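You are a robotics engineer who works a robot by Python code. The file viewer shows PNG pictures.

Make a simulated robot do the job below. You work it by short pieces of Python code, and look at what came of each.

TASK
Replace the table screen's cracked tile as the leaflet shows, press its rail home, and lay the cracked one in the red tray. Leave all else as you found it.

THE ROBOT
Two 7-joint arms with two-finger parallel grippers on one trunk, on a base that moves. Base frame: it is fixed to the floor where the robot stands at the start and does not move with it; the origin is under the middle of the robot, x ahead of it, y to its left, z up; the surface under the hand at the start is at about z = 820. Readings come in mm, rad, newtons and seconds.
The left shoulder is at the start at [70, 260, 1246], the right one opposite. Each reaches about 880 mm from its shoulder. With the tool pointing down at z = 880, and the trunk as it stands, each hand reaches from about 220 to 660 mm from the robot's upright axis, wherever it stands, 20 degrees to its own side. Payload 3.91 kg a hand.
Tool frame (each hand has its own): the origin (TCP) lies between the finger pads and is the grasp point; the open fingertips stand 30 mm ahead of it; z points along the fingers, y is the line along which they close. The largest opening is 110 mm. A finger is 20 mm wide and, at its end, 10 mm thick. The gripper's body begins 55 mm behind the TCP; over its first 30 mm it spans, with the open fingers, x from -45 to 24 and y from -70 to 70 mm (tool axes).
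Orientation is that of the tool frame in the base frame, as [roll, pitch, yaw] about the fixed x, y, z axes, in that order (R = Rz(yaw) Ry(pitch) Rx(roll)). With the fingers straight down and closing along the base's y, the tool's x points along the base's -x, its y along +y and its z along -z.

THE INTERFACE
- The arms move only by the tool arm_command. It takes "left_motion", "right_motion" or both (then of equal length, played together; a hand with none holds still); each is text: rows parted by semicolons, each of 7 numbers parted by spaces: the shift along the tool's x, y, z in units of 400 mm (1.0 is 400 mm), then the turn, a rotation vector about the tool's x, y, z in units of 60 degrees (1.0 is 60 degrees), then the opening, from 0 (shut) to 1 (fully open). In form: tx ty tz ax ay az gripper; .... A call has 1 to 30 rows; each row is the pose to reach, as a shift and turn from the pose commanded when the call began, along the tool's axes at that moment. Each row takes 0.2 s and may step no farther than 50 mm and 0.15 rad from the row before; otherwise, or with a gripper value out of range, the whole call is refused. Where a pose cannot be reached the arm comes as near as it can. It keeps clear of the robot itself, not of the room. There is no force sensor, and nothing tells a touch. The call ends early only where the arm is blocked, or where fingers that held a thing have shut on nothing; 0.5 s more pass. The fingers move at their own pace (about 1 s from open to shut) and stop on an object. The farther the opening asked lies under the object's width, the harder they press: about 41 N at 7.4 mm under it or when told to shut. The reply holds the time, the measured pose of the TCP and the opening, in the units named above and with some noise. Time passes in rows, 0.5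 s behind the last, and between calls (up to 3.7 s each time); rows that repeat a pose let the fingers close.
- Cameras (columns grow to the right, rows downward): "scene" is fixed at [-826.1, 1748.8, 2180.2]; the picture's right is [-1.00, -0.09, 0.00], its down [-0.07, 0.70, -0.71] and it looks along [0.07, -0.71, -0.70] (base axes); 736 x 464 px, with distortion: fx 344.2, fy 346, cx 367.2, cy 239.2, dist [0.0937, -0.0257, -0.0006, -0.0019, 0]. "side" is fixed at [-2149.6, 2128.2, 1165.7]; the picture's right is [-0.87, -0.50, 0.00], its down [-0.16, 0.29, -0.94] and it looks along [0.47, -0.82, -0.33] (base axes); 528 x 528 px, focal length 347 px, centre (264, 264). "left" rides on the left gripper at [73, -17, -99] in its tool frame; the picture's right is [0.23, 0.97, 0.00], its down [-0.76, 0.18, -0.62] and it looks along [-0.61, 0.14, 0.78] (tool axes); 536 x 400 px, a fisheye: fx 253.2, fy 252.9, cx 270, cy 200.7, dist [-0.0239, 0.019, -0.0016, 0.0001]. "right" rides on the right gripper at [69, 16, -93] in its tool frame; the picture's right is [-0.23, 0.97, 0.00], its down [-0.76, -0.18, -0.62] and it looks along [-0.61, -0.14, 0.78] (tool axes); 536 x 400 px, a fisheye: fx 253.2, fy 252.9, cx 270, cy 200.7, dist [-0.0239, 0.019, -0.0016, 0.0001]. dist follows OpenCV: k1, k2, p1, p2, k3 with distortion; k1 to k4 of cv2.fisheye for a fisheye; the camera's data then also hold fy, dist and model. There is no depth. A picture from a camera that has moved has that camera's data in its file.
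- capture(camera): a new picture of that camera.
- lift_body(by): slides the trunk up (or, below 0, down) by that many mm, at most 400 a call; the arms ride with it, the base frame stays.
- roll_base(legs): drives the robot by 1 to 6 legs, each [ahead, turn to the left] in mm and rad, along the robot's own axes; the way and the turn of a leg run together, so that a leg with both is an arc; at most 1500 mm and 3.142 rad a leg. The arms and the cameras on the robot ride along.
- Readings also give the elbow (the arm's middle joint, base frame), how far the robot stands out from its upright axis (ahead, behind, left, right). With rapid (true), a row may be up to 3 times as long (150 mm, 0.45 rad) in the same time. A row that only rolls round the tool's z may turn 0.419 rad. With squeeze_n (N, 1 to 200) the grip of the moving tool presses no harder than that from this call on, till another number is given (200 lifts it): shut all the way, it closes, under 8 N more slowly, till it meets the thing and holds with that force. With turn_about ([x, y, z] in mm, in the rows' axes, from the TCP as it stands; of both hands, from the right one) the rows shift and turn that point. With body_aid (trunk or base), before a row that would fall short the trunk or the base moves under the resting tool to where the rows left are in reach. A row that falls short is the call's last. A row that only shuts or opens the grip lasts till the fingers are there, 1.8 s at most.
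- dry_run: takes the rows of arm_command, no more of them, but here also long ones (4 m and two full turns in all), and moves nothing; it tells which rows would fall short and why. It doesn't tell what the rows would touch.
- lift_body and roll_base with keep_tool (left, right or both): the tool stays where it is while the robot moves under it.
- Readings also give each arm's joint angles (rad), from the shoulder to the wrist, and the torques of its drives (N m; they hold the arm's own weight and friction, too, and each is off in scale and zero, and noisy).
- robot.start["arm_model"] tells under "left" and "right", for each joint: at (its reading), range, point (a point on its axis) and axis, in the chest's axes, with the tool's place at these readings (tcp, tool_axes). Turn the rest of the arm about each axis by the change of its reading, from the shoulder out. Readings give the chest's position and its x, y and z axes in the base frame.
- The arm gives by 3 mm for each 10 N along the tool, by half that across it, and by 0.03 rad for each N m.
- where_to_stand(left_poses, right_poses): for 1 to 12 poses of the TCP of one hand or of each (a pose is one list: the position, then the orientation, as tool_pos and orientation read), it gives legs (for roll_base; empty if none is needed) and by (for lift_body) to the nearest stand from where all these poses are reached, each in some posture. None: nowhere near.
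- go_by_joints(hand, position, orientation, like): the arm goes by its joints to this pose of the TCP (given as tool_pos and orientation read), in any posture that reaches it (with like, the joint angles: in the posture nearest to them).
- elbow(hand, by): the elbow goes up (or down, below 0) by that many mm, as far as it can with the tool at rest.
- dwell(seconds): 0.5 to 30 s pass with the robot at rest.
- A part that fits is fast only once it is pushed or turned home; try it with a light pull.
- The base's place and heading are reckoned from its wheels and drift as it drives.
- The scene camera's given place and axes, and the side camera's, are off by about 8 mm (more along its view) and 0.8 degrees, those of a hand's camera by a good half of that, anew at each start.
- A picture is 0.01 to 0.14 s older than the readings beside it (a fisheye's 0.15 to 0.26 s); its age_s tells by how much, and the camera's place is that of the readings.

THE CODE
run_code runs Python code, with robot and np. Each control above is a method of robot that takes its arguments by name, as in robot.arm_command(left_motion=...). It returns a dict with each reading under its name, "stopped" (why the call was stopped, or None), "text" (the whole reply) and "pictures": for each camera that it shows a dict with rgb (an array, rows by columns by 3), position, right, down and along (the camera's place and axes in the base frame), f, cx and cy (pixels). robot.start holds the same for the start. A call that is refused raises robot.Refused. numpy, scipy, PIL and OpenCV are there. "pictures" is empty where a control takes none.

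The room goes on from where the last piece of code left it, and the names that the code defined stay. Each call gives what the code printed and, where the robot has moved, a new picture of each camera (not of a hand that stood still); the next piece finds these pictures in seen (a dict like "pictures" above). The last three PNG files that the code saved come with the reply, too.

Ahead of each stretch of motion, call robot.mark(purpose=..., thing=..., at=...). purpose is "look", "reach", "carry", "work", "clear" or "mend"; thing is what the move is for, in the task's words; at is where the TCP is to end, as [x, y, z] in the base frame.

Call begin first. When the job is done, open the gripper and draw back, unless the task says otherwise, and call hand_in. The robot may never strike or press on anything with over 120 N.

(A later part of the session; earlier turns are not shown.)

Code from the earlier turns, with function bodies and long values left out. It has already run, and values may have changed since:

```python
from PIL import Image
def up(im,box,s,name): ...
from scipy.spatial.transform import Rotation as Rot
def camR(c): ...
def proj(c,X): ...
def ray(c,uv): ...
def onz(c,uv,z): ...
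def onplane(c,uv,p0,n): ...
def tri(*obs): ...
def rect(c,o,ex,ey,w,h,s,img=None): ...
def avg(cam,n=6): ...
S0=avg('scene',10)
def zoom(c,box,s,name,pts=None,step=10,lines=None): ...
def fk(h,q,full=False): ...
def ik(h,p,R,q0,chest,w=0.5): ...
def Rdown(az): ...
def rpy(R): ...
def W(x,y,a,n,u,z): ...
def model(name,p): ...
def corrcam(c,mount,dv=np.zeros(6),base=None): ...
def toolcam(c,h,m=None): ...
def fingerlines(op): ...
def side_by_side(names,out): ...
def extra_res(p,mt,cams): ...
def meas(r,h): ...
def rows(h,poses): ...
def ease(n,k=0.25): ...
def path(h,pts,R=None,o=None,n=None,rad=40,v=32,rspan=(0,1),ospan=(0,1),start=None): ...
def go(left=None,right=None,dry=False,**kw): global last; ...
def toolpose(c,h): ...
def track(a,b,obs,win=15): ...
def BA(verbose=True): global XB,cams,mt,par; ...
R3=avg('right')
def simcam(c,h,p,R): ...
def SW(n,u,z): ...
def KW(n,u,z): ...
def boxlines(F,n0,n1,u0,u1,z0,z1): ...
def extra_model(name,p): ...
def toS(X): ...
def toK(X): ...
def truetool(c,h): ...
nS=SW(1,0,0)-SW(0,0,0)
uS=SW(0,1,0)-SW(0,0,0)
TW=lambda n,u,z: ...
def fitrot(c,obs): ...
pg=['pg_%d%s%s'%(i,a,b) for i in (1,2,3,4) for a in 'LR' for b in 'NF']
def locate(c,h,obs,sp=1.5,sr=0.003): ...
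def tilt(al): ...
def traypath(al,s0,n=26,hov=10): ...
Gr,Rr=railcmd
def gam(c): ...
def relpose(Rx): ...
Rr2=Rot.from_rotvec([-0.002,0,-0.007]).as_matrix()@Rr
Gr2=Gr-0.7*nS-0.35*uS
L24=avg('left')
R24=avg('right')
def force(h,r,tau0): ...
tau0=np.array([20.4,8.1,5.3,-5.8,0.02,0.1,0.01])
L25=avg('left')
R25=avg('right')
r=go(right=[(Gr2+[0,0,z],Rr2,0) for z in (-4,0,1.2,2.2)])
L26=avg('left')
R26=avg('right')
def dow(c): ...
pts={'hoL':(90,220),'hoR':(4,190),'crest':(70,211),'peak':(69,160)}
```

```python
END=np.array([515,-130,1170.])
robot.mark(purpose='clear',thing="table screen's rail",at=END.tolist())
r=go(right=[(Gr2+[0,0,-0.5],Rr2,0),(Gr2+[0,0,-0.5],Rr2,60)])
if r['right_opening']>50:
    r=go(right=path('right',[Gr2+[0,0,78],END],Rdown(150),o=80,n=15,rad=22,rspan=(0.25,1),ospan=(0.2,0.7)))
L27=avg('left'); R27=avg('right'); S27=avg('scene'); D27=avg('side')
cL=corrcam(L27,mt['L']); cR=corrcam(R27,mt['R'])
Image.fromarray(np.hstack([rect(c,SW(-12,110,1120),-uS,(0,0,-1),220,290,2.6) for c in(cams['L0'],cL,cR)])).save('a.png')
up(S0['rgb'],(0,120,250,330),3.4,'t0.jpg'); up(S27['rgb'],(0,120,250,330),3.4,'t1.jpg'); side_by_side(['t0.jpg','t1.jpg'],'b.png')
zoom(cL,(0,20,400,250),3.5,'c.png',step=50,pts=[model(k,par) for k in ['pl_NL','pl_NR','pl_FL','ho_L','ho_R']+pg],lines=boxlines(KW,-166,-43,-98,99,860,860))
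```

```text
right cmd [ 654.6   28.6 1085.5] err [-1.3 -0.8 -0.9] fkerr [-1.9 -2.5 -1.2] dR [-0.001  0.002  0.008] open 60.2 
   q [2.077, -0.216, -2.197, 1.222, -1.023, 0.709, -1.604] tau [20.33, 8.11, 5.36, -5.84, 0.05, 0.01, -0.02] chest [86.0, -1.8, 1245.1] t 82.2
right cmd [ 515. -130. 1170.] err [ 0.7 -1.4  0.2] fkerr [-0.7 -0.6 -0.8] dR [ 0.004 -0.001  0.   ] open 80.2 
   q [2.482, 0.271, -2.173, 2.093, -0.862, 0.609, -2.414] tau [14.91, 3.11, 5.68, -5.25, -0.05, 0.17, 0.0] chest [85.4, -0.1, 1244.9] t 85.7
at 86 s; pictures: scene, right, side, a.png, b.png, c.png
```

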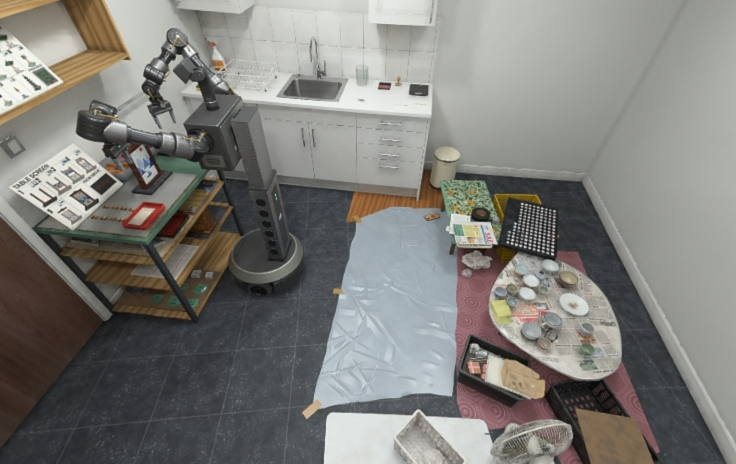

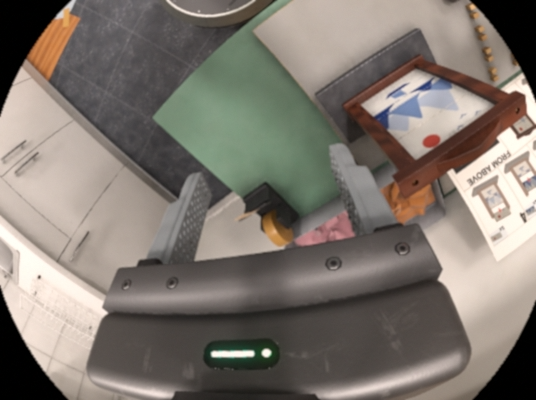

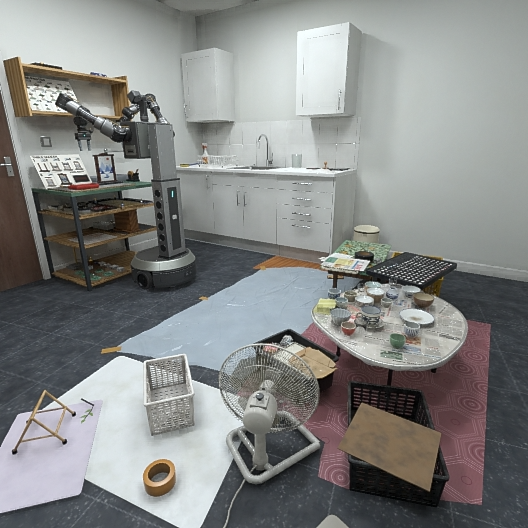

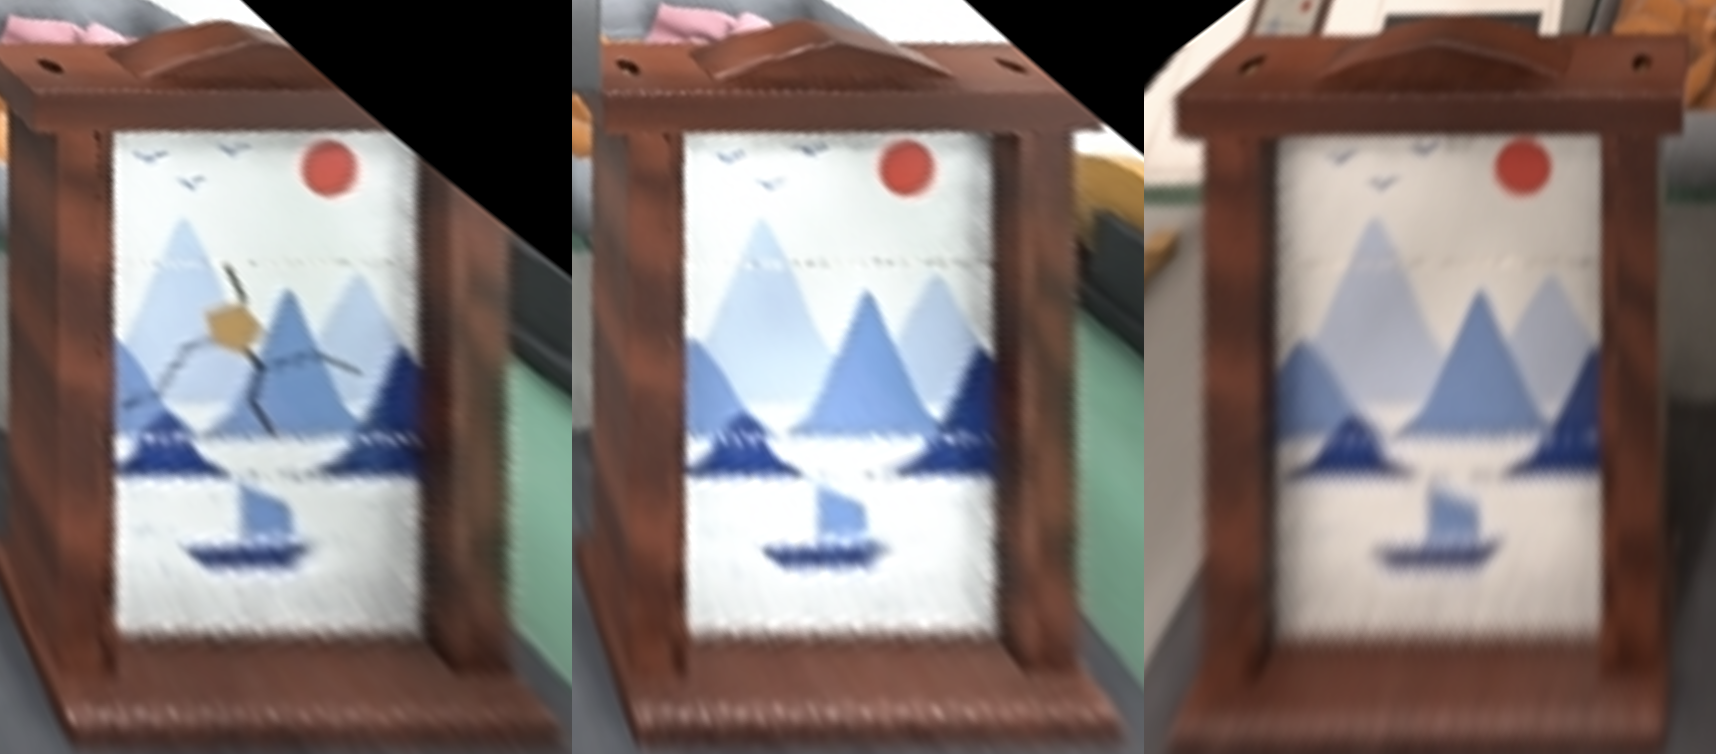

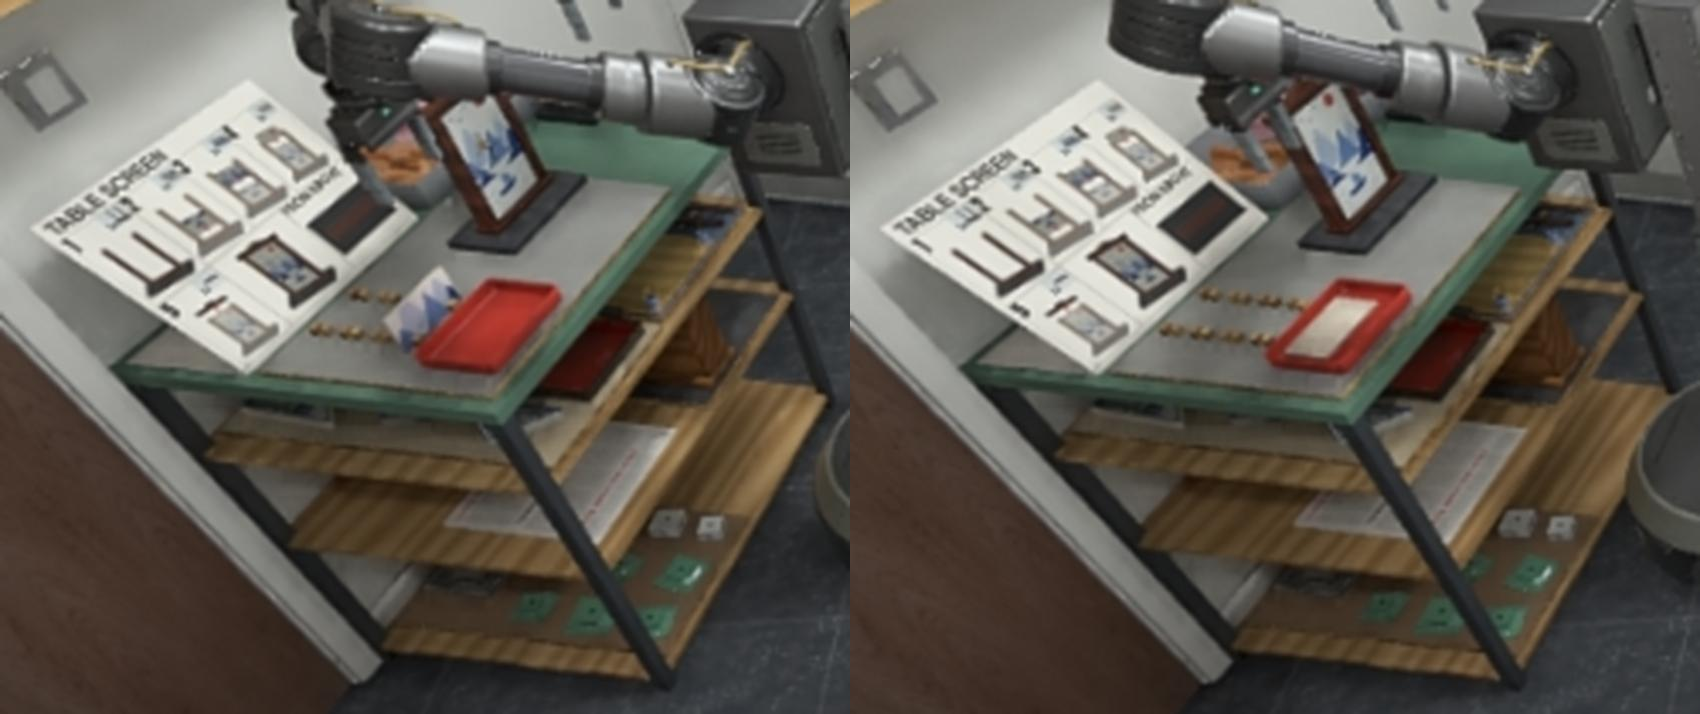

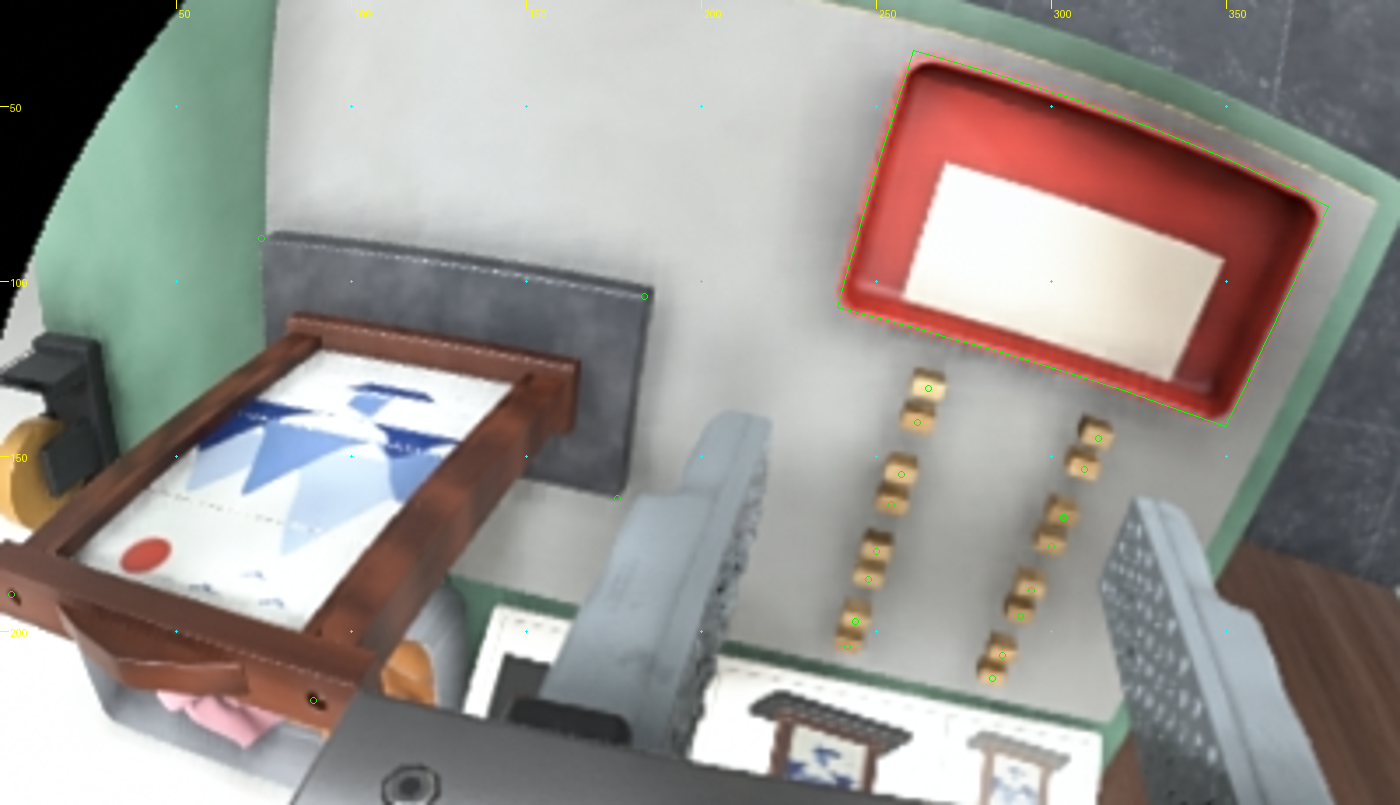

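Request:
hand_in()

```text
Handed in.
```

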